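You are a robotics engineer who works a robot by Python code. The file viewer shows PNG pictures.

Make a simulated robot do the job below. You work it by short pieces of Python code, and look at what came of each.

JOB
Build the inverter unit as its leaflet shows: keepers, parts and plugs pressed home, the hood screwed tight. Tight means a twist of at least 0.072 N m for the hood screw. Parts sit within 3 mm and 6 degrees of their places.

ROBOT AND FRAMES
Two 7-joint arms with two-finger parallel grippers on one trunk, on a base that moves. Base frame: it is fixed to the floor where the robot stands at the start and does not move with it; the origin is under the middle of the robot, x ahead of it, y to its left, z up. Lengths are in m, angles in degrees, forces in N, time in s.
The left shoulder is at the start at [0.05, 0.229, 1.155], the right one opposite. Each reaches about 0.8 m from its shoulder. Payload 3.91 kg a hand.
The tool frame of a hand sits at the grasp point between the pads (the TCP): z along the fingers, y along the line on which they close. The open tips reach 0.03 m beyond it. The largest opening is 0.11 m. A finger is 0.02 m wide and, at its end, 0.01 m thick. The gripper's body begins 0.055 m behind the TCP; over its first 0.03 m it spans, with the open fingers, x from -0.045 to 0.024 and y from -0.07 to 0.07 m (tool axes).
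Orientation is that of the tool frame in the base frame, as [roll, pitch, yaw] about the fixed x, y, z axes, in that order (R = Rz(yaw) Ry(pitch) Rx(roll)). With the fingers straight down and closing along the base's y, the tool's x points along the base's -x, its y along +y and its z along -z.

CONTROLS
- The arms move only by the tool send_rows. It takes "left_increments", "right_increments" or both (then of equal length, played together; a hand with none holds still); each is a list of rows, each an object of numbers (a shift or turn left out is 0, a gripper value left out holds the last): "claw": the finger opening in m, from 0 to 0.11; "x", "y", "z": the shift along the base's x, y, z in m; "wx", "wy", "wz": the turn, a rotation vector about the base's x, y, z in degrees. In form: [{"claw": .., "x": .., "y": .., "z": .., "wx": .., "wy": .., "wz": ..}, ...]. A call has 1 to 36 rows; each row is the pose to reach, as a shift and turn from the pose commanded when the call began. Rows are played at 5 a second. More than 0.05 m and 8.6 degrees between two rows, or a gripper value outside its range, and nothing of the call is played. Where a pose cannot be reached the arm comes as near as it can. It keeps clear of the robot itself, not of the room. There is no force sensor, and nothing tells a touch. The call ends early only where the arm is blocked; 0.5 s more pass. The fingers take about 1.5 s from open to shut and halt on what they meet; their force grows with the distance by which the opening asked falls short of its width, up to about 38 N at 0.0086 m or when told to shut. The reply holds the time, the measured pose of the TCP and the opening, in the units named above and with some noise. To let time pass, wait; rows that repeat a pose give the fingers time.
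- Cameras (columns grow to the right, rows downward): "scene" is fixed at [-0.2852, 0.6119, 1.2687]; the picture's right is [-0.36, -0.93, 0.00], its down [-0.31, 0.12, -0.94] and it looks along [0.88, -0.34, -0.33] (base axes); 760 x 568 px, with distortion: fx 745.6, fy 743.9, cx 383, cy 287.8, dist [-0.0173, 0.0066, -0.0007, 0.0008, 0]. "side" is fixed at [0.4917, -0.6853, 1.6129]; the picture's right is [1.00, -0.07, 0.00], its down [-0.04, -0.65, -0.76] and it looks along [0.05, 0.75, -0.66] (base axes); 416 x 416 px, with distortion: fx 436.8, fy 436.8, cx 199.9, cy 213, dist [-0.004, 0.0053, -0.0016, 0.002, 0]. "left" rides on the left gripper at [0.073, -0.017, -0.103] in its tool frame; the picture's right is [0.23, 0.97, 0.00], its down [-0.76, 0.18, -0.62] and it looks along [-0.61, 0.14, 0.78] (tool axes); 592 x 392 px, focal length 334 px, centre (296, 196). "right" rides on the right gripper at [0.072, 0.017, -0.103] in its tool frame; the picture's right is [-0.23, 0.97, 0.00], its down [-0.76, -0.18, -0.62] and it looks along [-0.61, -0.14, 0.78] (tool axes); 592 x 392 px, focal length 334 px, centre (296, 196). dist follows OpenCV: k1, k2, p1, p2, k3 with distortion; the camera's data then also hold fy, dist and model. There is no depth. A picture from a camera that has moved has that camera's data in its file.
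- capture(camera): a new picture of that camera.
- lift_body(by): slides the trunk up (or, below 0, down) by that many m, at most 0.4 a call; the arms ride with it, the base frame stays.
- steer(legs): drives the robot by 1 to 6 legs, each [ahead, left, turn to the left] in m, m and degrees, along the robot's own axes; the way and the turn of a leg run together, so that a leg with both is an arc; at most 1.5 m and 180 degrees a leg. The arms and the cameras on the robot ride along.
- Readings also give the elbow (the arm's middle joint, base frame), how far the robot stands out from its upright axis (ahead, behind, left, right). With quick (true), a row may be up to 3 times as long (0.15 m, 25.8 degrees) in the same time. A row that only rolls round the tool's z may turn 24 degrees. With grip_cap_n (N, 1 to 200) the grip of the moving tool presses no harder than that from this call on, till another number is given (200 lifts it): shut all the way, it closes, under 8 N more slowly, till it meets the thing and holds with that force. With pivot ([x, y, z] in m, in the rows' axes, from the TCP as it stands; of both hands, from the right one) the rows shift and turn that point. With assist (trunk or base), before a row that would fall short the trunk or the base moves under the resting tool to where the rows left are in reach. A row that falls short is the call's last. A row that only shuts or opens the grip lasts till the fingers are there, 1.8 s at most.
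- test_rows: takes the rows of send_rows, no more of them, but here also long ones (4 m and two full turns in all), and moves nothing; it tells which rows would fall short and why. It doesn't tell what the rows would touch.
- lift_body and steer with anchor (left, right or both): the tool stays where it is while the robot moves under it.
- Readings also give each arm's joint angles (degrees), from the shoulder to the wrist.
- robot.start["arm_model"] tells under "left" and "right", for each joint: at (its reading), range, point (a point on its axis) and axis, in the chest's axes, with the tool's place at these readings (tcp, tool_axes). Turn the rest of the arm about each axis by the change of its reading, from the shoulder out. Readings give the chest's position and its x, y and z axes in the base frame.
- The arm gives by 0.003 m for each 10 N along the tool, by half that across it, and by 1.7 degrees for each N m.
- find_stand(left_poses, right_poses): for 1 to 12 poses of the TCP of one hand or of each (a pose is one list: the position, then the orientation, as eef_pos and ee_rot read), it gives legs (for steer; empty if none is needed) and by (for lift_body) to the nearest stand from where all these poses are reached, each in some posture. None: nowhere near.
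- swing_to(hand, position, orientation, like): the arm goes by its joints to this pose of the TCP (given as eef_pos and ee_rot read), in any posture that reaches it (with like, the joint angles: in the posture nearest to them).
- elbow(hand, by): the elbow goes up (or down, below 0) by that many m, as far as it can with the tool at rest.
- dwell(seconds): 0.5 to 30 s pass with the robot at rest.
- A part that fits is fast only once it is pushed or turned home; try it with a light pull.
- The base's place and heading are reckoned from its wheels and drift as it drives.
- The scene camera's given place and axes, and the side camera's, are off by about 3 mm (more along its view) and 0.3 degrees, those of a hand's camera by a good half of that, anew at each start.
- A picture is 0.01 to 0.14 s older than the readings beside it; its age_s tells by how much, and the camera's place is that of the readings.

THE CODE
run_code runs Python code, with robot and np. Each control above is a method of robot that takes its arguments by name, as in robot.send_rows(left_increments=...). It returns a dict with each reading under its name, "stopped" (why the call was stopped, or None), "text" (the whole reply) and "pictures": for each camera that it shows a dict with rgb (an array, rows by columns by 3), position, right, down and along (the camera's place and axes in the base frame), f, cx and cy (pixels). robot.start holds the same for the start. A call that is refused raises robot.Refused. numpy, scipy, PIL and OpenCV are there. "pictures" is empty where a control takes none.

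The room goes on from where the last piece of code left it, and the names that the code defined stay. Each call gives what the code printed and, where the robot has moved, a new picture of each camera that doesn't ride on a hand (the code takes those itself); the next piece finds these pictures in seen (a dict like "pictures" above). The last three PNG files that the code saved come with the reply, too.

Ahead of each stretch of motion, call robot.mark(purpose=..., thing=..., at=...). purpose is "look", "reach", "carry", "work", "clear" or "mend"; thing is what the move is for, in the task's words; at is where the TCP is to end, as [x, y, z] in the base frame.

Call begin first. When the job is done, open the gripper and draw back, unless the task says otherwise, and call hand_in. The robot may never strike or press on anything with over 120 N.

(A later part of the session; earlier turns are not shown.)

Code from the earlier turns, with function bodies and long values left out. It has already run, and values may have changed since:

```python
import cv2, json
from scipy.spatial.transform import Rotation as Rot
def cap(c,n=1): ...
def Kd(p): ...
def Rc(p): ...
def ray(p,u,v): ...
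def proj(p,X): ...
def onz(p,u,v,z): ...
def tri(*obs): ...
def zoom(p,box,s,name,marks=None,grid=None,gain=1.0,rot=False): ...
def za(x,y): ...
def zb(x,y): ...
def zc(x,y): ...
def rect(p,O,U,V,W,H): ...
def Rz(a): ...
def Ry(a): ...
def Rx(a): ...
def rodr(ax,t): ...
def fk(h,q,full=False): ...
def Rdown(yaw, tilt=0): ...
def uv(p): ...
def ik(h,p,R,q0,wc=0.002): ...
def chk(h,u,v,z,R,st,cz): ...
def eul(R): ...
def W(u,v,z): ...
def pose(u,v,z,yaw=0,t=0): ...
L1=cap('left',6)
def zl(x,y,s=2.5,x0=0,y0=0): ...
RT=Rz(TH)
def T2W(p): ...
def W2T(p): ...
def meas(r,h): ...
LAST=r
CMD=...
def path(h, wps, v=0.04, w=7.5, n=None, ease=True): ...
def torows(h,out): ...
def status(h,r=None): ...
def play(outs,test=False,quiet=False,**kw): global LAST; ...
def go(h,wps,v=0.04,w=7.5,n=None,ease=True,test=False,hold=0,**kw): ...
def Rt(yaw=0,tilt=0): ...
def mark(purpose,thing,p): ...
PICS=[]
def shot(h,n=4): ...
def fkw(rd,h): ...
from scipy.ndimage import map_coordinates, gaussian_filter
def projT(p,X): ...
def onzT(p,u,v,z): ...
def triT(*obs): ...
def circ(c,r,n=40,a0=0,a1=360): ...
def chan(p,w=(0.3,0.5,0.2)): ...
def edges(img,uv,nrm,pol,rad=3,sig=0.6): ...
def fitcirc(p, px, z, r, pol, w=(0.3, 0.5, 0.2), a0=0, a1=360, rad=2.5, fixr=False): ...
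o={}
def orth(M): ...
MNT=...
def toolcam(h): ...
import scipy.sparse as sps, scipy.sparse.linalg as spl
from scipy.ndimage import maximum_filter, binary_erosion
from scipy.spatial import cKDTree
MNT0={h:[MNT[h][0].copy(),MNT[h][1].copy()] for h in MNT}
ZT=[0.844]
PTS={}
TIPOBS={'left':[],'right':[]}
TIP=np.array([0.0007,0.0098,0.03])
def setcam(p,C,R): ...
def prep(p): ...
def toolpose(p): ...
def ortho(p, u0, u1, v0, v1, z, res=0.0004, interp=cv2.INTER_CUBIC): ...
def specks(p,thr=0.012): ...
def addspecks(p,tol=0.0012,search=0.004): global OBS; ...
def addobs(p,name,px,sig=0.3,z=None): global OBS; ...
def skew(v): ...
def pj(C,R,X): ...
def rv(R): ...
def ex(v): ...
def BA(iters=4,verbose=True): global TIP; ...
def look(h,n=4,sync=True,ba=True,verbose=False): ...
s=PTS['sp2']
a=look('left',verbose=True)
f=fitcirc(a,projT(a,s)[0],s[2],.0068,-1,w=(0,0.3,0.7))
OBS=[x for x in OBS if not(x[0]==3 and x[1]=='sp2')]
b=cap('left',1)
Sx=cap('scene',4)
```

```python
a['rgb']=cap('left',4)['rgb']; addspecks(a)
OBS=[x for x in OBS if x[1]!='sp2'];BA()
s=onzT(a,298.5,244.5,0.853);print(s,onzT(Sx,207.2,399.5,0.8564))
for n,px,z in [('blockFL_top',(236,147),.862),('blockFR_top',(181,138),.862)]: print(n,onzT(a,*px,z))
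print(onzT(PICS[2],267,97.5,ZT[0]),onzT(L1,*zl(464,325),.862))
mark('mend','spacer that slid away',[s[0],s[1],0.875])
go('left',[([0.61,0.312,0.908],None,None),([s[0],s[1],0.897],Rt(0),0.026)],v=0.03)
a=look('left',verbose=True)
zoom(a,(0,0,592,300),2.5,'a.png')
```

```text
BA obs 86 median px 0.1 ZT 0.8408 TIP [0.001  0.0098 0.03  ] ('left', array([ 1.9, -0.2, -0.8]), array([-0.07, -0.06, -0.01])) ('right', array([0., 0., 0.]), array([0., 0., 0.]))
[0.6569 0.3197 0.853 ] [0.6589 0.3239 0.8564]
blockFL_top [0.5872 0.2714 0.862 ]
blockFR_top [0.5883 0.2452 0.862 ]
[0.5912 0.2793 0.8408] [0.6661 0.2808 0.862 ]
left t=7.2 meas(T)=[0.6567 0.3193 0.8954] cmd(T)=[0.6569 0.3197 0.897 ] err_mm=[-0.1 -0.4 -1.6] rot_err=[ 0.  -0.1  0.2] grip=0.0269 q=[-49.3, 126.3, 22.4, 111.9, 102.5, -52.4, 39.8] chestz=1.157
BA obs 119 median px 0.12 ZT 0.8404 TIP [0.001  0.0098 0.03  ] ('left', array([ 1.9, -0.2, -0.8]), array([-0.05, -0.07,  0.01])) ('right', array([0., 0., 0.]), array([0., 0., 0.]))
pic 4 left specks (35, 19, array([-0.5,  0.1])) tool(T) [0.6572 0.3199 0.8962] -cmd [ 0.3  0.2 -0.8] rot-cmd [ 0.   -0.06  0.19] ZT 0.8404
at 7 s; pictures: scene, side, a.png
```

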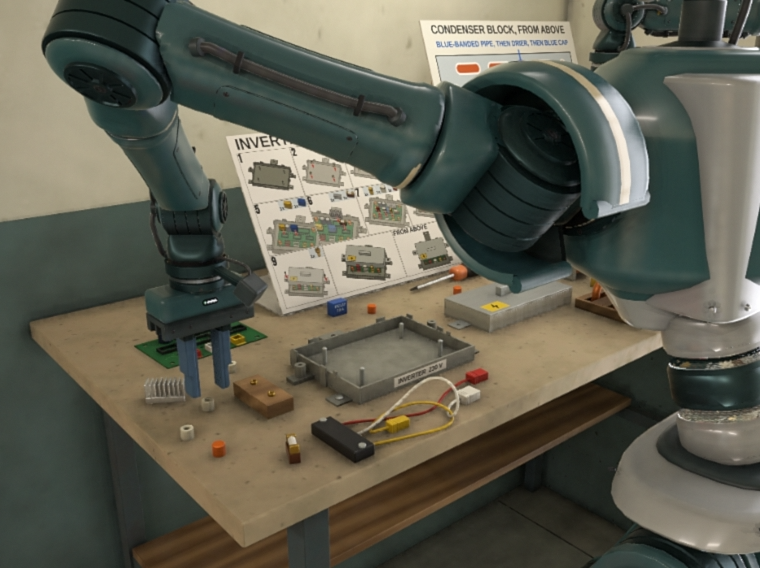

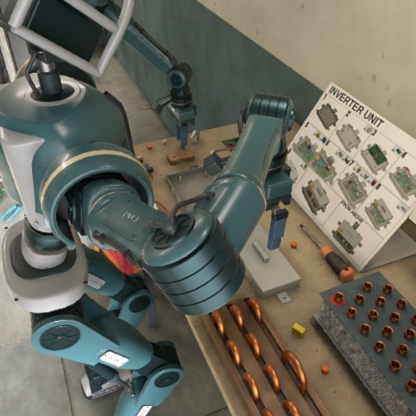

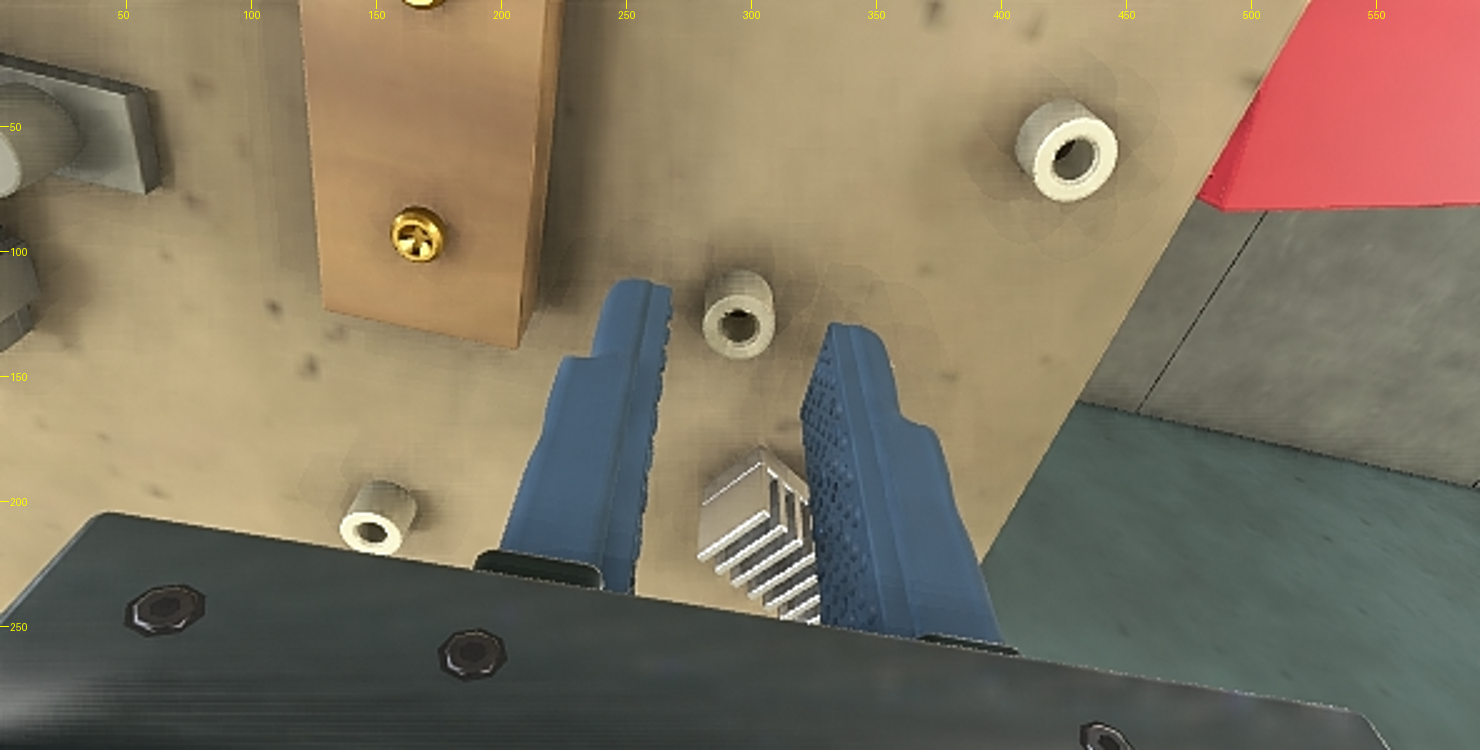

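```python
def ring(p,name,px=None,z=0.8525,r=.0068,pol=-1,w=(0,0.3,0.7),add=True,**kw):
    if px is None: px=projT(p,PTS[name])[0]
    if name in PTS: z=PTS[name][2]
    f=fitcirc(p,px,z,r,pol,w=w,**kw)
    print(name,p['id'],f[0].round(2),f[1],'r',round(f[2]*1000,2),'rms',round(f[3],2))
    if add: addobs(p,name,f[0],z=z)
    return f
ring(PICS[0],'sp1',zl(659,260));ring(PICS[3],'sp1',zl(987,525),a0=-60,a1=150);ring(PICS[4],'sp1',zl(1074,157))
ring(PICS[0],'sp3',zl(403,409));ring(PICS[4],'sp3',zl(372,533))
ring(PICS[0],'keepA',zl(659,143),w=(1,0,-1),a0=-90,a1=90,r=.0075);ring(PICS[2],'keepA',(382.3,89.7),w=(1,0,-1),r=.0075,a0=-90,a1=90);ring(PICS[3],'keepA',zl(1049,322),w=(1,0,-1),r=.0075,a0=-90,a1=90)
addobs(PICS[2],'pinFL',(57.5,57.5),z=.868);addobs(PICS[2],'pinBL',(77.9,160.9),z=.868)
BA();print({k:v for k,v in PTS.items() if k[0]!='#'})
f=ring(a,'sp2',zl(738,326),z=PTS['sp1'][2],r=.0033,pol=1,add=False)
zoom(a,(270,95,320,155),12,'a.png',marks=f[0]);zoom(L1,(35,15,95,125),9,'b.png');zoom(a,(145,75,190,115),16,'c.png')
```

```text
sp1 0 [263.12 103.56] [0.6148 0.3689 0.8525] r 6.95 rms 0.34
sp1 3 [395.21 210.22] [0.6148 0.3693 0.8525] r 6.82 rms 0.24
sp1 4 [429.56  63.85] [0.6148 0.3693 0.8525] r 6.99 rms 0.06
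sp3 0 [160.65 163.44] [0.7319 0.2476 0.8525] r 6.92 rms 0.19
sp3 4 [147.87 213.26] [0.732  0.2478 0.8525] r 6.93 rms 0.19
keepA 0 [262.49  57.25] [0.562  0.3589 0.8525] r 6.76 rms 0.06
keepA 2 [382.64  89.51] [0.5616 0.3587 0.8525] r 7.15 rms 0.12
keepA 3 [419.63 128.97] [0.5617 0.3589 0.8525] r 7.07 rms 0.13
BA obs 127 median px 0.11 ZT 0.8404 TIP [0.001  0.0098 0.03  ] ('left', array([ 1.9, -0.2, -0.8]), array([-0.06, -0.07,  0.01])) ('right', array([0., 0., 0.]), array([0., 0., 0.]))
{'sp2': array([0.5711, 0.2958, 0.8551]), 'bossL': array([0.6521, 0.1924, 0.8624]), 'sp1': array([0.6147, 0.3691, 0.8528]), 'sp3': array([0.7316, 0.2479, 0.8529]), 'keepA': array([0.5618, 0.3589, 0.8524]), 'pinFL': array([0.5843, 0.1457, 0.868 ]), 'pinBL': array([0.6636, 0.1453, 0.868 ])}
sp2 4 [294.99 129.92] [0.6575 0.3198 0.8551] r 3.51 rms 0.29
at 7 s; pictures: a.png, b.png, c.png
```

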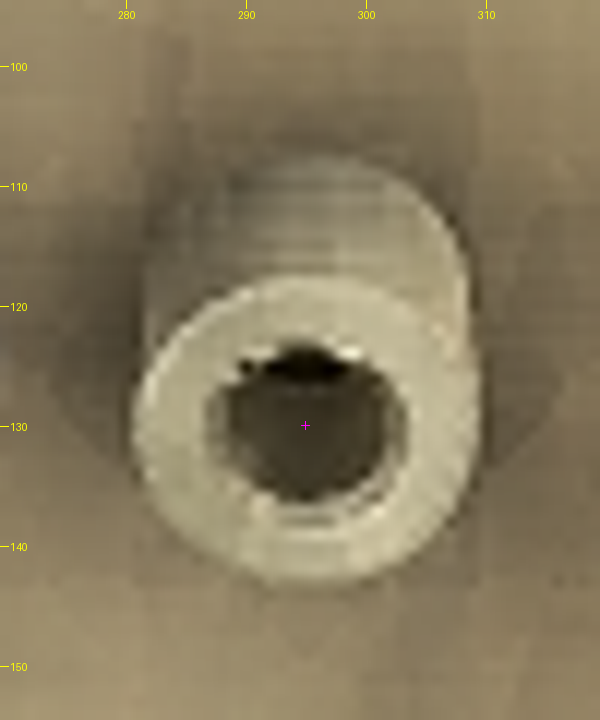

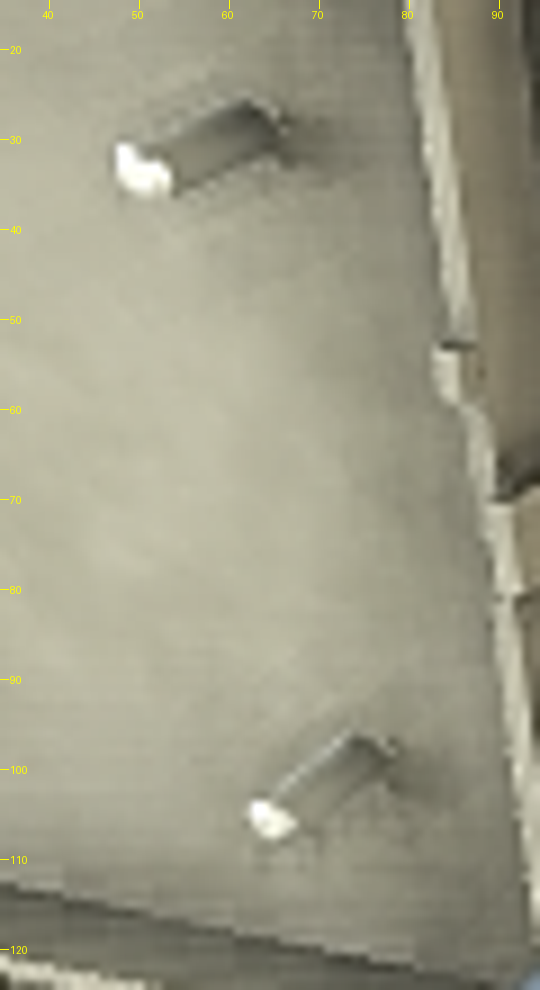

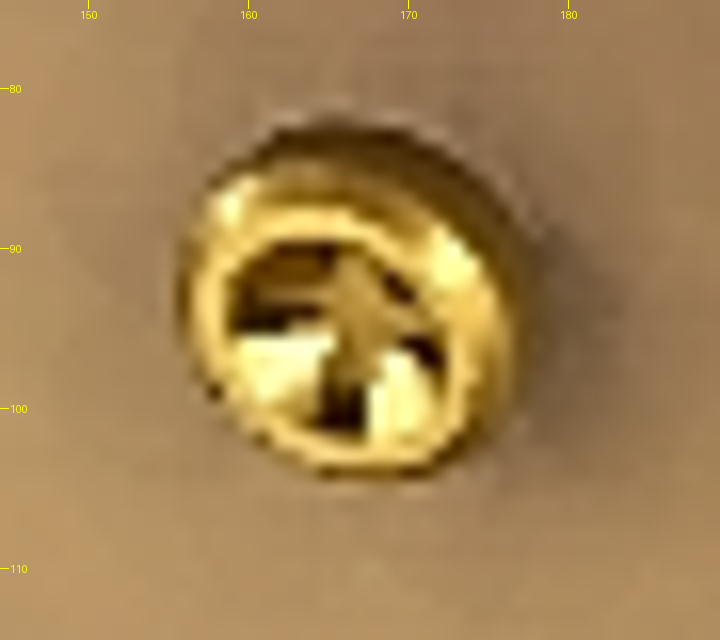

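```python
PTS.pop('sp2'); OBS=[x for x in OBS if x[1]!='sp2']
s=onzT(a,295,130.2,0.8526);print(s)
def grip(h,c,cap_n=None,**kw):
    o=[(CMD[h][0].copy(),CMD[h][1].copy(),c)]
    if cap_n: kw['grip_cap_n']=cap_n
    return play({h:o},**kw)
mark('reach','spacer',[s[0],s[1],0.8738])
o=path('left',[([s[0],s[1],0.8738],Rt(0),None)],v=0.012)
o.append((o[-1][0],o[-1][1],0.0))
play({'left':o},grip_cap_n=15)
a=look('left')
zoom(a,(230,100,370,200),8,'a.png')
```

```text
[0.6589 0.3201 0.8526]
left t=9.5 meas(T)=[0.6601 0.3201 0.875 ] cmd(T)=[0.6589 0.3201 0.8738] err_mm=[1.2 0.  1.2] rot_err=[ 0.  -0.1  0.2] grip=0.0128 q=[-53.2, 127.4, 22.5, 110.4, 101.1, -49.4, 40.5] chestz=1.157
pic 5 left specks (23, 14, array([-0.5,  0.4])) tool(T) [0.6594 0.3206 0.8754] -cmd [0.5 0.5 1.6] rot-cmd [-0.01 -0.08  0.17] ZT 0.8399
at 9 s; pictures: scene, side, a.png
```

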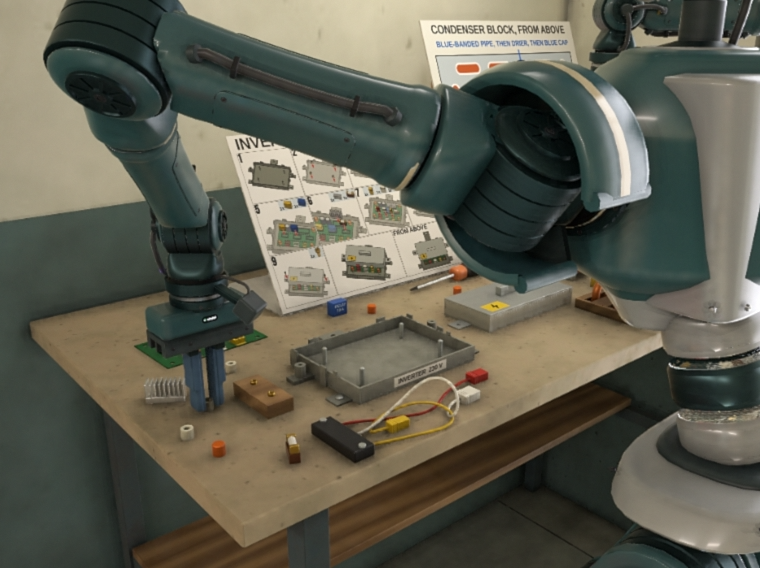

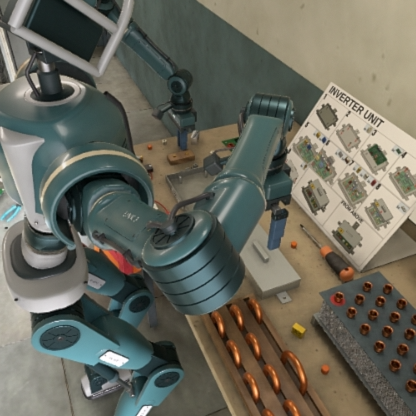

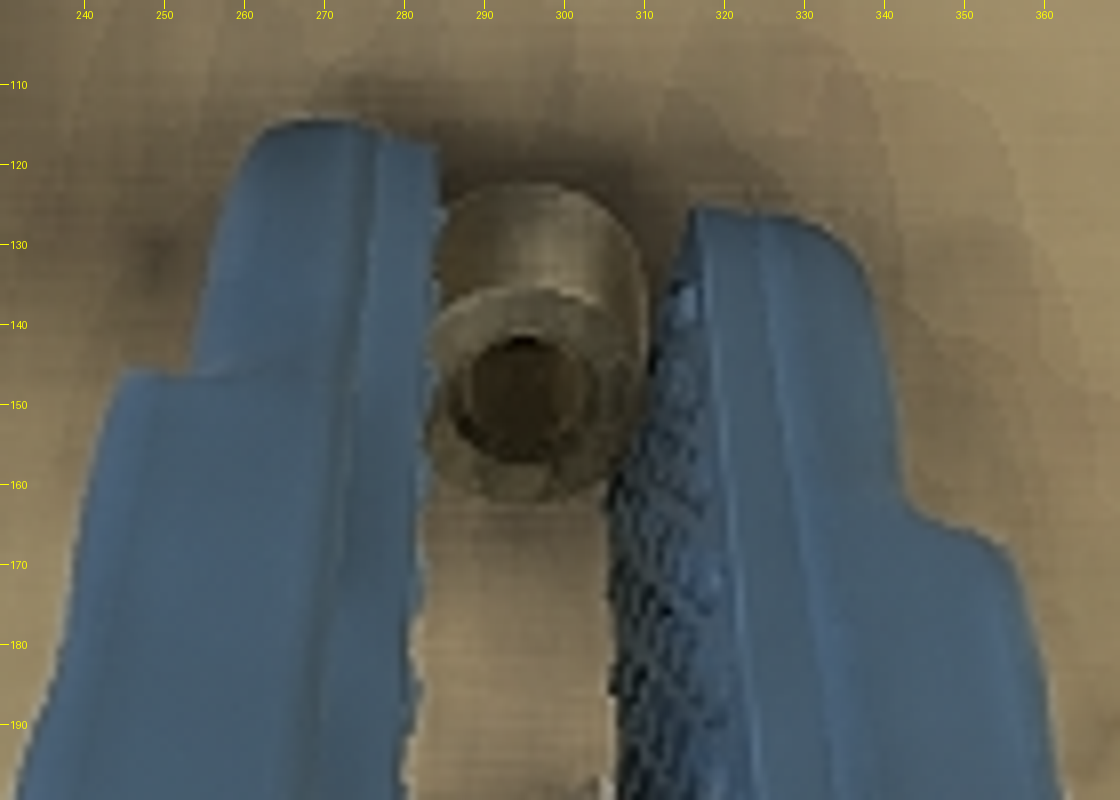

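```python
def intool(p,X):
    tp,R=toolpose(p); return R.T@T2W(np.array(X)-tp)
top=onzT(a,294.7,149.2,ZT[0]+0.0122); HELD=intool(a,top-[0,0,0.012]);print(top,HELD,PTS['sp1'])
pin=PTS['pinBL']=onzT(PICS[2],77.9,160.9,ZT[0]+0.0275);print(pin)
wp=[([0.659,0.315,0.905],None,None),([0.661,0.25,0.925],None,None),([pin[0],pin[1],0.918],Rt(0),None)]
r=go('left',wp,test=True)
```

```text
[0.6599 0.3204 0.8521] [-0.0004 -0.0002  0.0353] [0.6151 0.3691 0.8523]
[0.6642 0.1447 0.8674]
every row is in reach
at 9 s; pictures: scene, side
```

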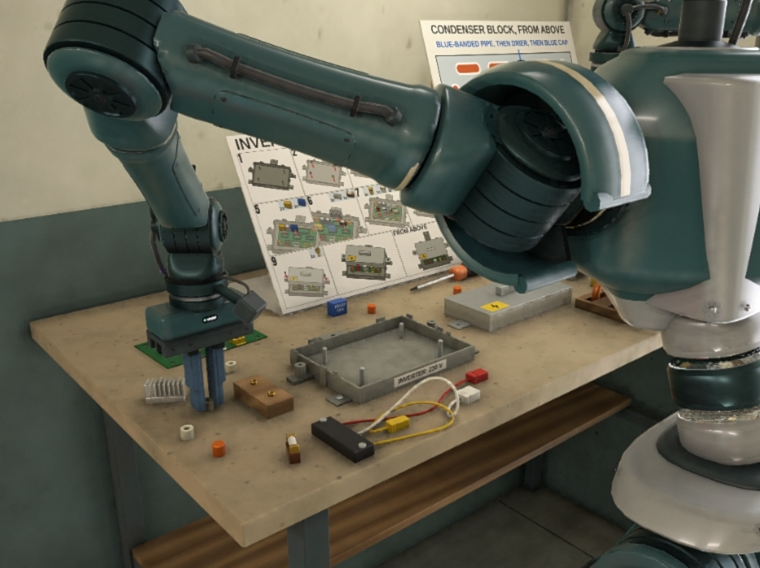

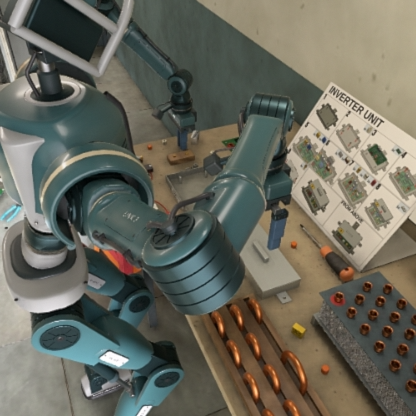

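```python
mark('carry','spacer onto the back left pin',[pin[0],pin[1],0.878])
go('left',[([0.659,0.315,0.905],None,None),([0.661,0.25,0.93],None,None),([pin[0],pin[1],0.928],Rt(0),None)])
a=look('left',verbose=True)
zoom(a,(0,0,592,300),2.5,'a.png');zoom(a,(260,80,340,170),10,'b.png',marks=projT(a,pin))
```

```text
left t=11.5 meas(T)=[0.6641 0.1417 0.9271] cmd(T)=[0.6642 0.1447 0.928 ] err_mm=[-0.1 -3.  -0.9] rot_err=[ 0.1 -0.1  0.2] grip=0.0128 q=[-61.7, 146.6, 47.6, 113.6, 103.6, -58.2, 67.4] chestz=1.1573
BA obs 194 median px 0.11 ZT 0.8397 TIP [0.001  0.0098 0.03  ] ('left', array([ 2. , -0.1, -0.8]), array([-0.04, -0.1 ,  0.02])) ('right', array([0., 0., 0.]), array([0., 0., 0.]))
pic 6 left specks (72, 31, array([-0.3,  0.7])) tool(T) [0.6644 0.1421 0.9259] -cmd [ 0.1 -2.6 -2.1] rot-cmd [ 0.03 -0.11  0.2 ] ZT 0.8397
at 12 s; pictures: scene, side, a.png, b.png
```

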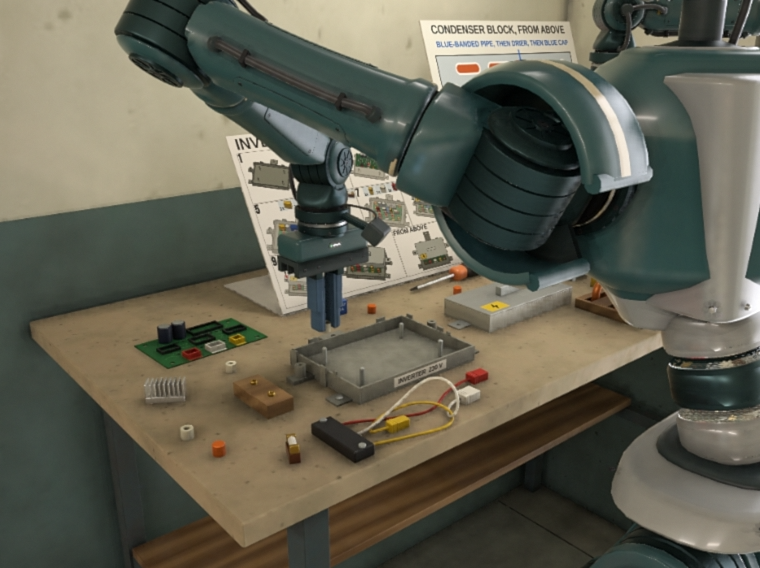

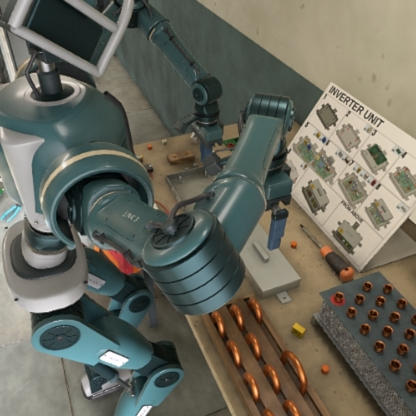

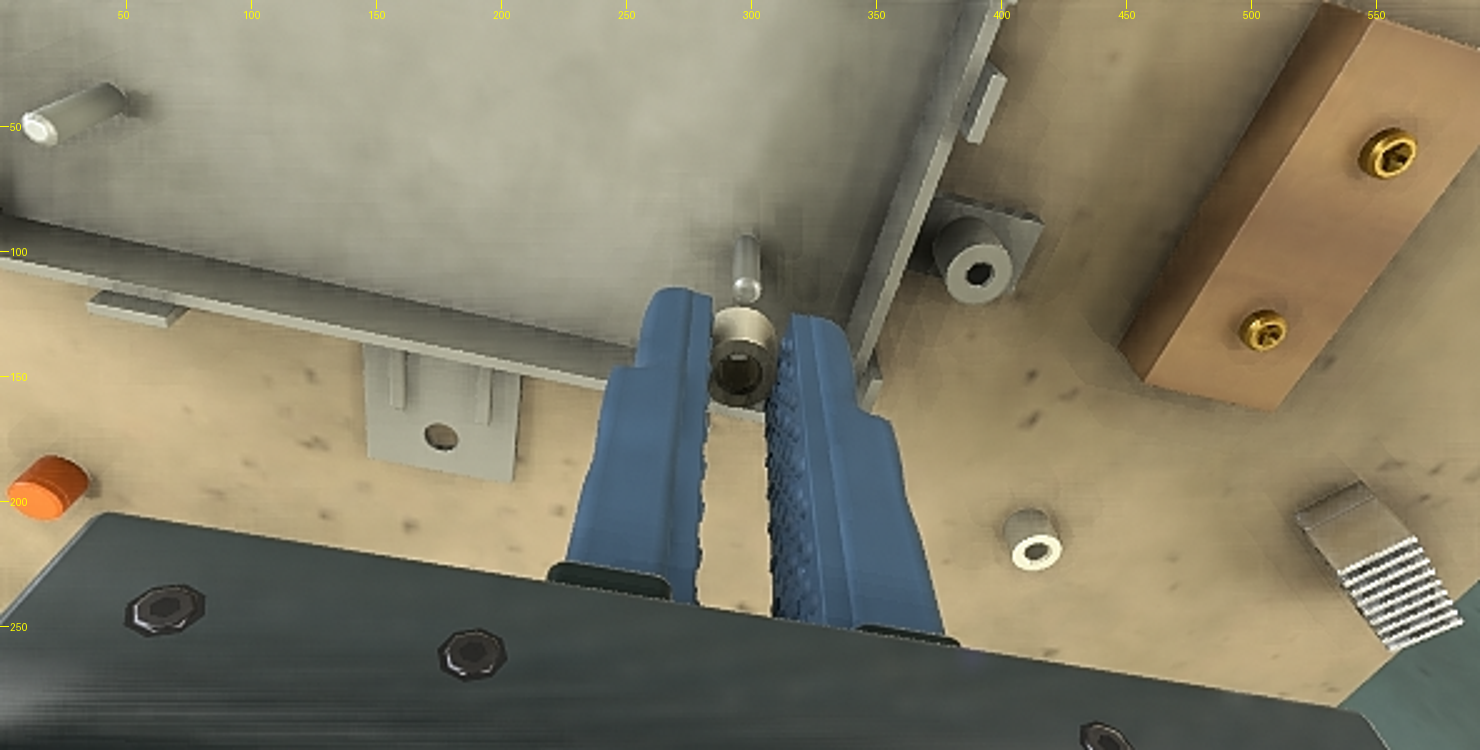

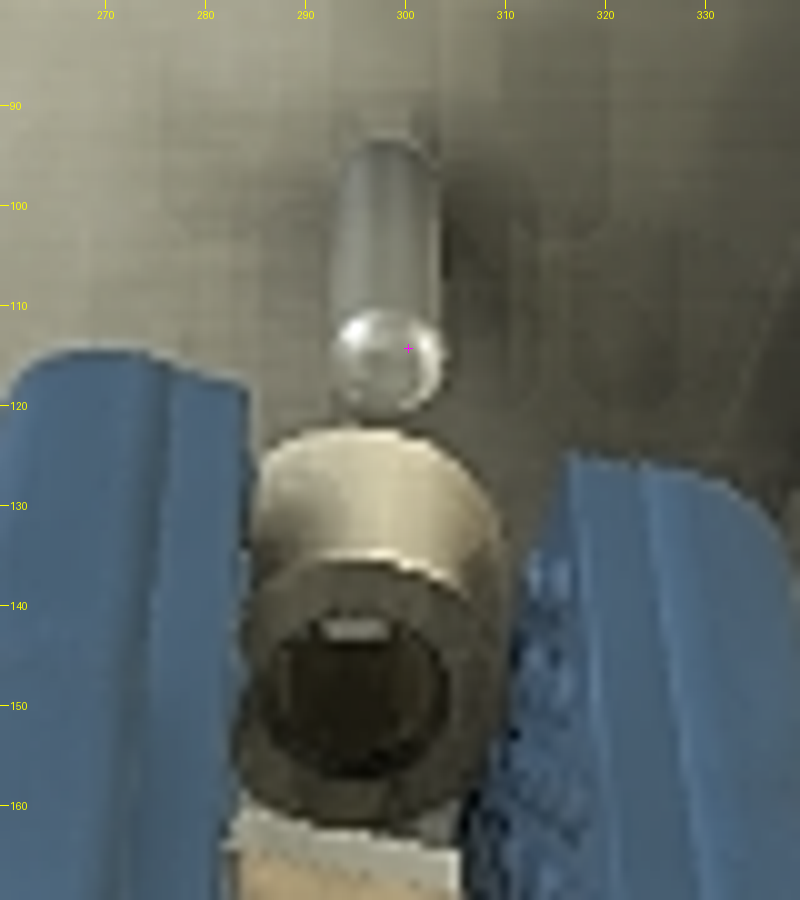

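```python
addobs(a,'pinBL',(298.0,116.0));addobs(PICS[2],'pinBL',(77.4,161.3));addobs(PICS[0],'pinBL',(64.5,105.8),0.6)
addobs(PICS[2],'pinFL',(57.2,57.8));addobs(PICS[0],'pinFL',(50.2,33.6),0.6)
ring(a,'bossL',r=.007,pol=-1,a0=-70,a1=70,fixr=True);ring(a,'sp3')
BA();print({k:v for k,v in PTS.items() if k[0]!='#'},toolpose(a)[0])
CMD['left'][0]=T2W(toolpose(a)[0])
pin=PTS['pinBL']
def tst(h,wps,**kw):
    o=path(h,wps,**kw); 
    if len(o)>36: o=o[len(o)%2==0::2]
    r=robot.test_rows(**{h+'_increments':torows(h,o)});print(r['text'])
tst('left',[([pin[0],pin[1],0.878],None,None)])
tst('left',[([0.584,0.01,0.93],None,None),([0.584,0.01,0.88],None,None)])
tst('left',[([0.86,0.27,0.93],None,None),([0.86,0.27,0.88],None,None)])
tst('left',[([0.81,0.03,0.93],None,None),([0.81,0.03,0.88],None,None)])
```

```text
bossL 6 [391.15 109.03] [0.6526 0.1919 0.8619] r 7.0 rms 0.11
sp3 6 [414.27 220.72] [0.7324 0.2468 0.8525] r 6.96 rms 0.1
BA obs 201 median px 0.11 ZT 0.8397 TIP [0.001  0.0098 0.03  ] ('left', array([ 2. , -0.1, -0.8]), array([-0.04, -0.11,  0.02])) ('right', array([0., 0., 0.]), array([0., 0., 0.]))
{'bossL': array([0.6526, 0.1919, 0.8618]), 'sp1': array([0.6152, 0.369 , 0.8521]), 'sp3': array([0.7331, 0.2474, 0.8517]), 'keepA': array([0.5621, 0.3588, 0.8517]), 'pinFL': array([0.5844, 0.1456, 0.8687]), 'pinBL': array([0.6656, 0.1438, 0.8668])} [0.6644 0.1421 0.9259]
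left hand would fall short: row 2 (row 2: joint 1, 2 at its end (1 is at the shoulder); short by 0.016 m and 0.0 degrees; another posture of the arm reaches the last pose; with assist the robot looks for a place from which the rows are in reach)
left hand would fall short: row 2, 3, 4, 5, 6, 7, 8 (row 2: joint 1, 2 at its end (1 is at the shoulder); short by 0.033 m and 0.0 degrees; another posture of the arm reaches the last pose; with assist the robot looks for a place from which the rows are in reach)
left hand would fall short: row 4, 5, 6, 7, 8, 9, 10, 11 (row 4: joint 1, 2 at its end (1 is at the shoulder); short by 0.007 m and 0.0 degrees; another posture of the arm reaches the last pose; with assist the robot looks for a place from which the rows are in reach)
left hand would fall short: row 2, 3, 4, 5, 6, 7, 8, 9 (row 2: joint 1, 2 at its end (1 is at the shoulder); short by 0.046 m and 0.0 degrees; another posture of the arm reaches the last pose; with assist the robot looks for a place from which the rows are in reach)
at 12 s; pictures: scene, side
```

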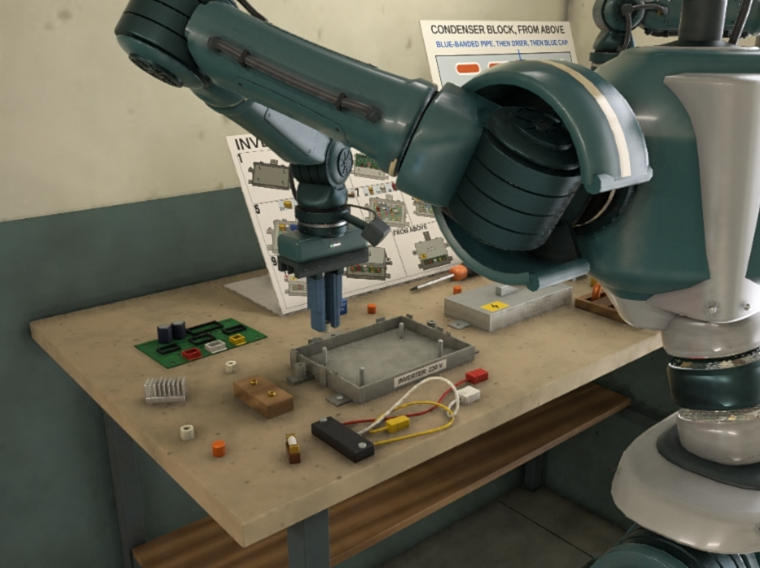

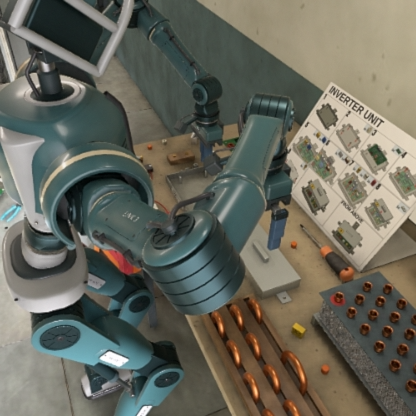

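```python
def ikT(h,p,R,seed,dz=0,wc=0.002):
    C=np.array(LAST['chest axes']).T;c=np.array(LAST['chest position'])+[0,0,dz]
    return ik(h,C.T@(T2W(p)-c),C.T@R,np.array(seed,float),wc)
def elbowT(h,q,dz=0):
    C=np.array(LAST['chest axes']).T;c=np.array(LAST['chest position'])+[0,0,dz]
    return W2T(C@fk(h,q,True)[2][3]+c)
qL=LAST['left_joint angles']
for dz in(0,-0.04,-0.06,-0.08,-0.1):
    for p in([0.6656,0.1438,0.876],[0.6656,0.1438,0.93]):
        q,e,an,m=ikT('left',p,Rt(0),qL,dz);print(dz,p,q.round(0),round(e*1000,1),round(m,1))
for dz in(0,-0.07):
  for n,h,p,yaw,sd in[('sp1','left',[.615,.369,.95],0,[60,60,-70,100,80,-80,30]),('sp1','left',[.615,.369,.875],0,[60,60,-70,100,80,-80,30]),('FR','left',[.584,.01,.875],0,[80,30,-90,100,80,-80,80]),('keepA','left',[.562,.359,.875],0,[60,60,-70,100,80,-80,30]),('sp4','right',[.866,-.41,.875],-30,[80,30,-90,50,-90,80,-140]),('BR','right',[.665,.008,.875],0,[80,10,-90,90,-90,80,-100])]:
    q,e,an,m=ikT(h,p,Rt(yaw),sd,dz);print(dz,n,q.round(0),round(e*1000,1),round(m,1),elbowT(h,q,dz))
print(W2T(LAST['chest position']))
```

```text
0 [0.6656, 0.1438, 0.876] [-65. 146.  42. 114.  97. -49.  69.] 13.6 1.0
0 [0.6656, 0.1438, 0.93] [-63. 145.  50. 113. 103. -60.  67.] 0.0 1.7
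-0.04 [0.6656, 0.1438, 0.876] [-65. 146.  49. 113. 101. -59.  68.] 0.0 1.1
-0.04 [0.6656, 0.1438, 0.93] [-59. 144.  52. 114. 107. -65.  65.] 0.0 3.1
-0.06 [0.6656, 0.1438, 0.876] [-62. 145.  50. 114. 103. -61.  67.] 0.0 1.9
-0.06 [0.6656, 0.1438, 0.93] [-56. 143.  54. 114. 110. -67.  64.] 0.0 3.7
-0.08 [0.6656, 0.1438, 0.876] [-60. 144.  51. 114. 106. -63.  66.] 0.0 2.6
-0.08 [0.6656, 0.1438, 0.93] [-54. 143.  55. 113. 112. -70.  63.] 0.0 4.2
-0.1 [0.6656, 0.1438, 0.876] [-58. 144.  53. 114. 108. -66.  65.] 0.0 3.3
-0.1 [0.6656, 0.1438, 0.93] [-53. 142.  56. 113. 114. -72.  62.] 0.0 4.5
0 sp1 [ 73.  84. -75. 118.  87. -89.  34.] 0.0 25.6 [0.3548 0.5195 1.1469]
0 sp1 [ 56.  82. -71. 116.  79. -79.  34.] 0.0 28.3 [0.3607 0.5171 1.1266]
0 FR [  84.   20. -102.  116.   79.  -79.   97.] 0.0 27.8 [0.6006 0.3044 1.1237]
0 keepA [ 25.  89. -45. 127.  78. -75.  38.] 0.0 17.2 [0.3239 0.5229 1.1479]
0 sp4 [  81.   36.  -91.   39.  -89.   80. -147.] 0.0 25.5 [ 0.5697 -0.4079  1.1158]
0 BR [  87.   10. -103.   94.  -94.   77.  -96.] 0.0 33.5 [ 0.6163 -0.2803  1.1353]
-0.07 sp1 [ 93.  83. -83. 118.  95. -99.  34.] 0.0 16.2 [0.3587 0.519  1.0926]
-0.07 sp1 [ 71.  84. -75. 118.  87. -88.  34.] 0.0 25.7 [0.3549 0.5194 1.0758]
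-0.07 FR [  97.   20. -101.  119.   92.  -79.   97.] 0.0 25.2 [0.6004 0.3048 1.1214]
-0.07 keepA [ -1. 106. -12. 130.  94. -70.  37.] 0.0 14.4 [0.3248 0.5123 1.1681]
-0.07 sp4 [  90.   38.  -95.   43.  -86.   86. -145.] 0.0 27.5 [ 0.566  -0.4186  1.0836]
-0.07 BR [  97.   11. -102.   96.  -84.   79.  -96.] 0.0 34.0 [ 0.6148 -0.283   1.1219]
[ 0.257  -0.0164  1.1573]
at 12 s; pictures: none, as the robot has not moved
```

```python
def resync(h,r=None):
    p,R=meas(r or LAST,h); CMD[h][0]=p
r=robot.lift_body(by=-0.07,anchor='left');LAST=r;print(r['text'])
resync('right');resync('left')
a=look('left')
zoom(a,(260,80,340,170),10,'b.png',marks=projT(a,pin))
```

```text
t: 13.1
left_eef_pos: [0.5821, 0.3506, 0.9266]
left_ee_rot: [-180.0, 0.2, -160.8]
left_grip_width: 0.0128
left_joint angles: [-53.8, 144.1, 52.1, 113.9, 112.1, -66.4, 63.5]
left_elbow: [0.3682, 0.5294, 1.228]
right_eef_pos: [0.6344, -0.1094, 1.0346]
right_ee_rot: [-179.9, 0.1, -160.7]
right_grip_width: 0.1099
right_joint angles: [-12.8, 113.5, 34.4, 129.1, -59.7, 90.4, -131.1]
right_elbow: [0.5045, -0.3823, 1.2113]
trunk travel left (down, up): [-0.305, 0.198]
robot x, y, heading: [0.2461, 0.0695, 19.3]
stands out: [0.454, 0.295, 0.469, 0.581]
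chest position: [0.2487, 0.0673, 1.0853]
chest axes: [[0.9436, 0.3312, 0.0], [-0.3312, 0.9436, 0.0], [0.0, 0.0, 1.0]]
pic 7 left specks (62, 50, array([-0.5,  0.2])) tool(T) [0.6642 0.1418 0.9268] -cmd [-0.3 -0.2  0.2] rot-cmd [-0.02 -0.18  0.17] ZT 0.8397
at 13 s; pictures: scene, side, b.png
```

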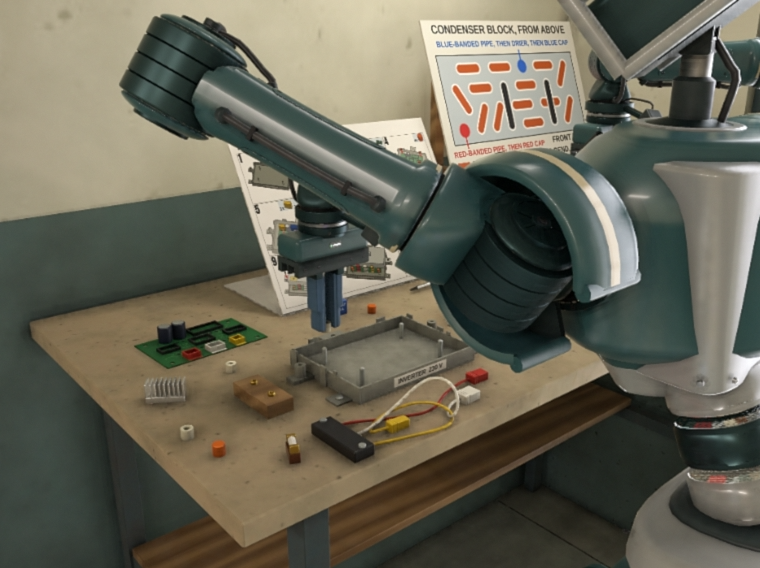

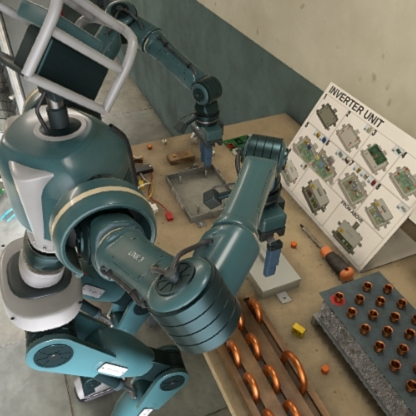

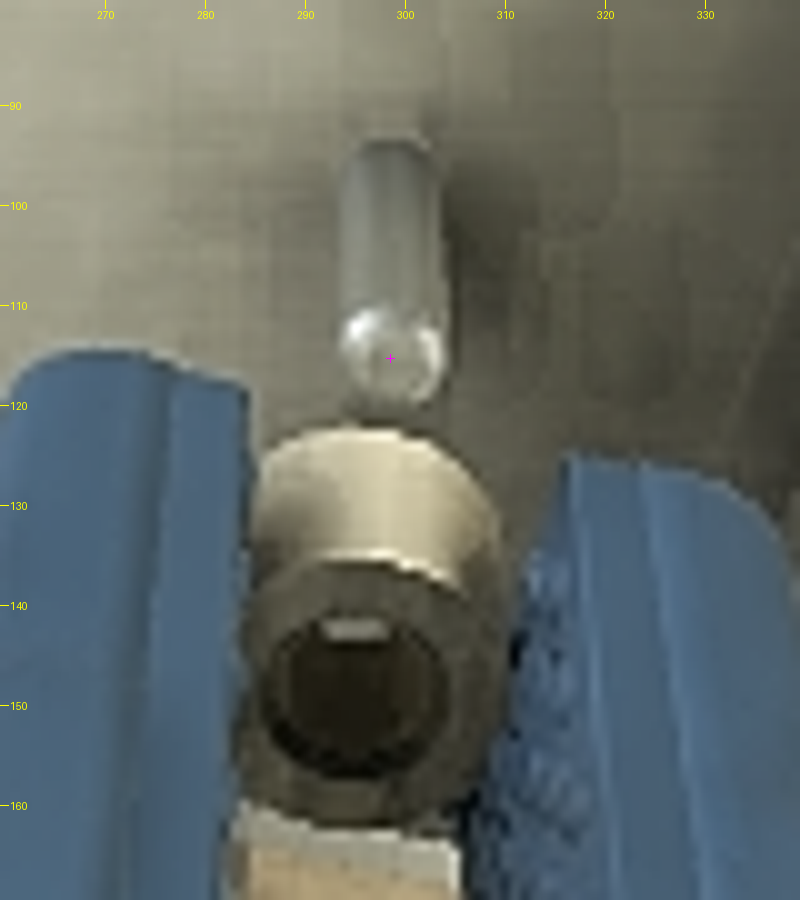

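```python
def tcpfor(X,R,held): return np.array(X)-W2T(R@held)
for z in(0.841,0.842,0.843,0.844): print(z,onzT(a,298.6,93.3,z)-pin)
Ract=toolpose(a)[1]
t=tcpfor(pin+[0,0,0.0025],Ract,HELD);print(t)
go('left',[(t,None,None)],v=0.01)
a=look('left')
def heldpos(p,held):
    tp,R=toolpose(p); return tp+W2T(R@held)
print('bottom-pin mm',(heldpos(a,HELD)-PTS['pinBL'])*1000)
zoom(a,(260,80,340,170),8,'b.png',marks=projT(a,pin))
```

```text
0.841 [-0.0017 -0.0002 -0.0258]
0.842 [-0.002  -0.0003 -0.0248]
0.843 [-0.0024 -0.0004 -0.0238]
0.844 [-0.0028 -0.0005 -0.0228]
[0.665  0.144  0.9046]
left t=14.3 meas(T)=[0.6657 0.1441 0.9048] cmd(T)=[0.665  0.144  0.9046] err_mm=[0.7 0.1 0.2] rot_err=[ 0.  -0.1  0.2] grip=0.0128 q=[-56.1, 144.6, 50.3, 114.0, 109.5, -63.6, 64.2] chestz=1.0856
pic 8 left specks (40, 29, array([ 0. , -0.2])) tool(T) [0.6652 0.1442 0.9042] -cmd [ 0.2  0.2 -0.4] rot-cmd [-0.02 -0.06  0.16] ZT 0.8398
bottom-pin mm [0.0175 0.2611 2.069 ]
at 14 s; pictures: scene, side, b.png
```

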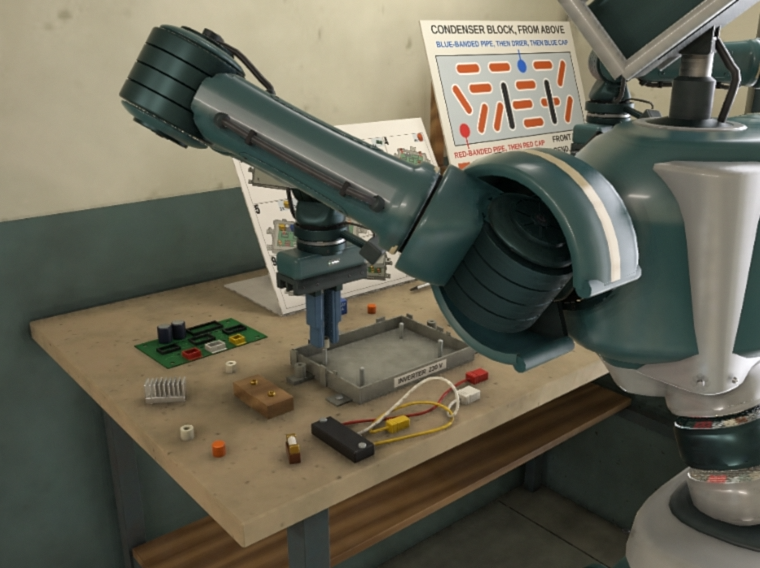

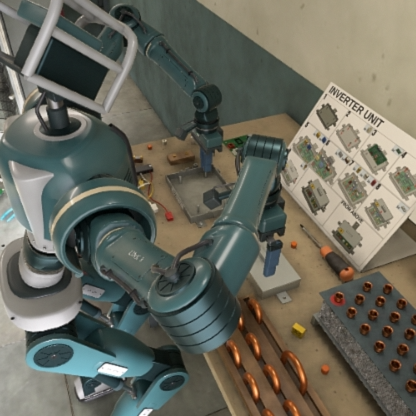

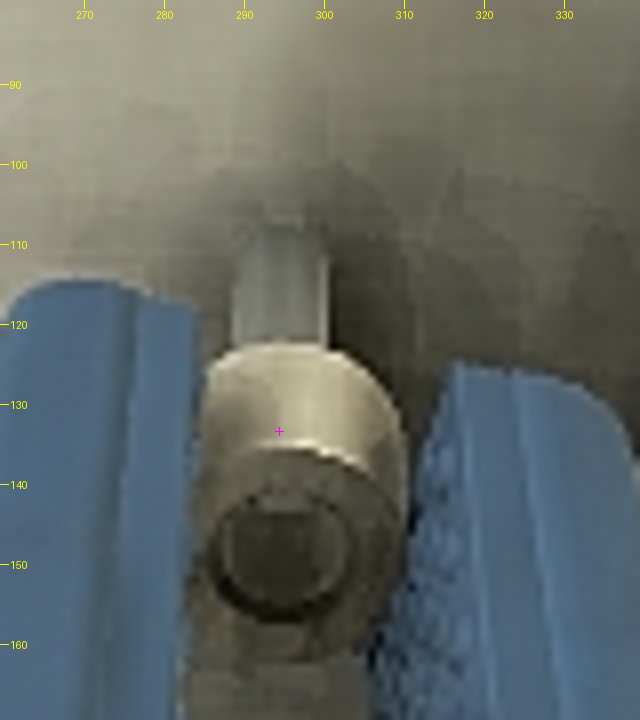

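```python
t=tcpfor([pin[0],pin[1],0.8442],toolpose(a)[1],HELD);print(t)
go('left',[(t,None,None)],v=0.007)
a=look('left')
print('bottom-pin mm',(heldpos(a,HELD)-PTS['pinBL'])*1000)
zoom(a,(260,100,340,180),8,'b.png',marks=projT(a,pin))
```

```text
[0.6651 0.144  0.8795]
left t=15.6 meas(T)=[0.6641 0.1441 0.8797] cmd(T)=[0.6651 0.144  0.8795] err_mm=[-1.   0.2  0.2] rot_err=[ 0.1 -0.6  0.2] grip=0.0125 q=[-58.4, 145.7, 48.4, 114.5, 106.2, -60.3, 66.3] chestz=1.0856
pic 9 left specks (34, 21, array([-0.2, -0.5])) tool(T) [0.6642 0.1436 0.8799] -cmd [-0.9 -0.4  0.3] rot-cmd [ 0.14 -0.58  0.16] ZT 0.8399
bottom-pin mm [ -0.6956  -0.3129 -22.32  ]
at 16 s; pictures: scene, side, b.png
```

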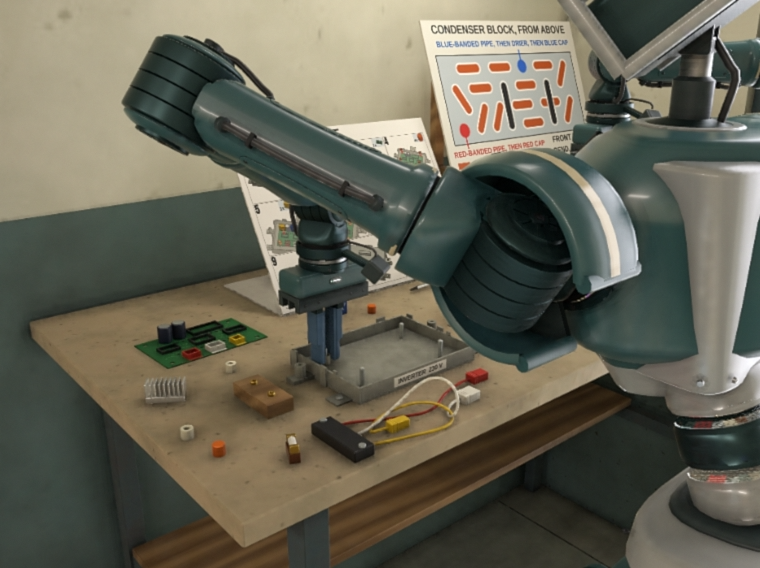

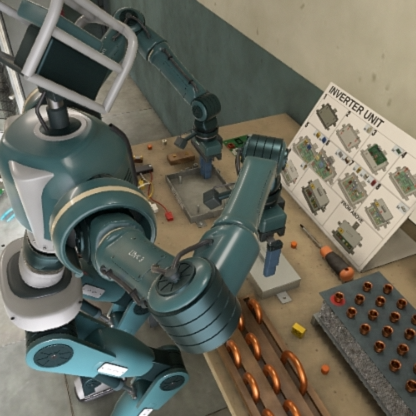

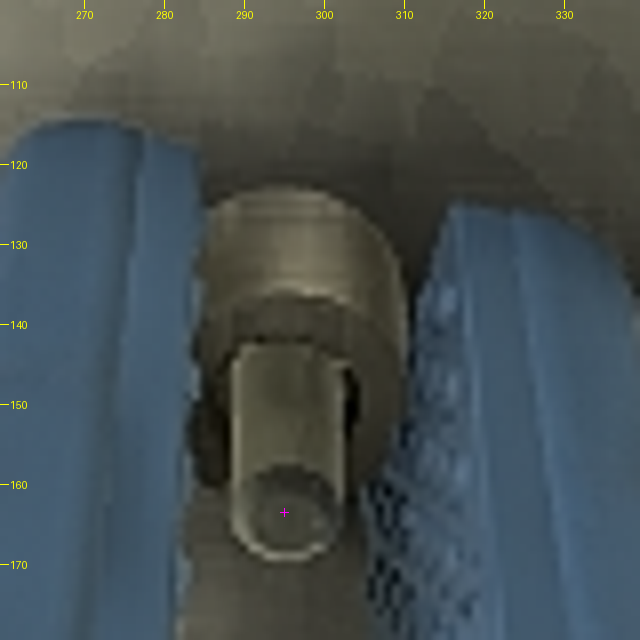

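```python
addobs(a,'pinBL',(295.2,163.6));BA();print(PTS['pinBL'])
c=W2T(CMD['left'][0])
mark('clear','spacer',[c[0],c[1]+0.02,0.97])
o=[(CMD['left'][0].copy(),CMD['left'][1],0.021)]
CMDs=CMD['left'][2];CMD['left'][2]=0.021
o+=path('left',[([c[0]+0.0005,c[1],0.915],None,None),([c[0]-0.005,c[1]+0.025,0.975],None,0.028)],v=0.03);CMD['left'][2]=CMDs
play({'left':o})
a=look('left')
def fkT(h,q):
    C=np.array(LAST['chest axes']).T;c=np.array(LAST['chest position']);p,R=fk(h,q);return W2T(C@p+c),C@R
q1,e,an,m=ikT('left',[.612,.369,.975],Rt(0),[70,80,-70,115,90,-90,34],wc=0.0003);print(q1,e,m)
qa=np.array(LAST['left_joint angles'])
for t in np.linspace(0,1,9):
    p,R=fkT('left',qa+(q1-qa)*t);print(p,W2T(R[:,2]).round(2),elbowT('left',qa+(q1-qa)*t))
zoom(a,(0,0,592,300),2,'a.png')
```

```text
BA obs 336 median px 0.13 ZT 0.8399 TIP [0.001  0.0098 0.03  ] ('left', array([ 2. , -0.1, -0.8]), array([-0.02, -0.12, -0.01])) ('right', array([0., 0., 0.]), array([0., 0., 0.]))
[0.6656 0.1438 0.8668]
left t=17.8 meas(T)=[0.6585 0.1673 0.975 ] cmd(T)=[0.6592 0.1686 0.975 ] err_mm=[-0.7 -1.2 -0. ] rot_err=[-0.1  0.1  0.2] grip=0.0281 q=[-47.3, 138.7, 53.4, 114.2, 116.8, -73.7, 58.5] chestz=1.0843
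pic 10 left specks (103, 61, array([0. , 0.6])) tool(T) [0.6584 0.1674 0.9747] -cmd [-0.8 -1.1 -0.3] rot-cmd [-0.03  0.08  0.14] ZT 0.8399
[ 100.528    82.9629  -85.5522  116.7031   97.9829 -102.6963   34.3406] 2.2104259224023427e-07 12.303692484920532
[0.6581 0.1673 0.9752] [-0. -0. -1.] [0.4908 0.4055 1.2407]
[0.6627 0.2715 1.0137] [ 0.08  0.12 -0.99] [0.4214 0.436  1.265 ]
[0.6394 0.3565 1.0381] [ 0.11  0.17 -0.98] [0.3547 0.4631 1.26  ]
[0.6065 0.4132 1.0381] [ 0.1   0.13 -0.99] [0.3025 0.4858 1.2306]
[0.582  0.4389 1.0184] [ 0.1   0.05 -0.99] [0.2733 0.5033 1.1868]
[0.5744 0.4374 0.9922] [ 0.08 -0.04 -1.  ] [0.2699 0.5152 1.141 ]
[0.5818 0.4176 0.9726] [ 0.05 -0.1  -0.99] [0.2892 0.5214 1.1053]
[0.5968 0.391  0.9664] [ 0.02 -0.09 -1.  ] [0.3229 0.5219 1.0891]
[0.612 0.369 0.975] [ 0. -0. -1.] [0.3596 0.5174 1.0964]
at 18 s; pictures: scene, side, a.png
```

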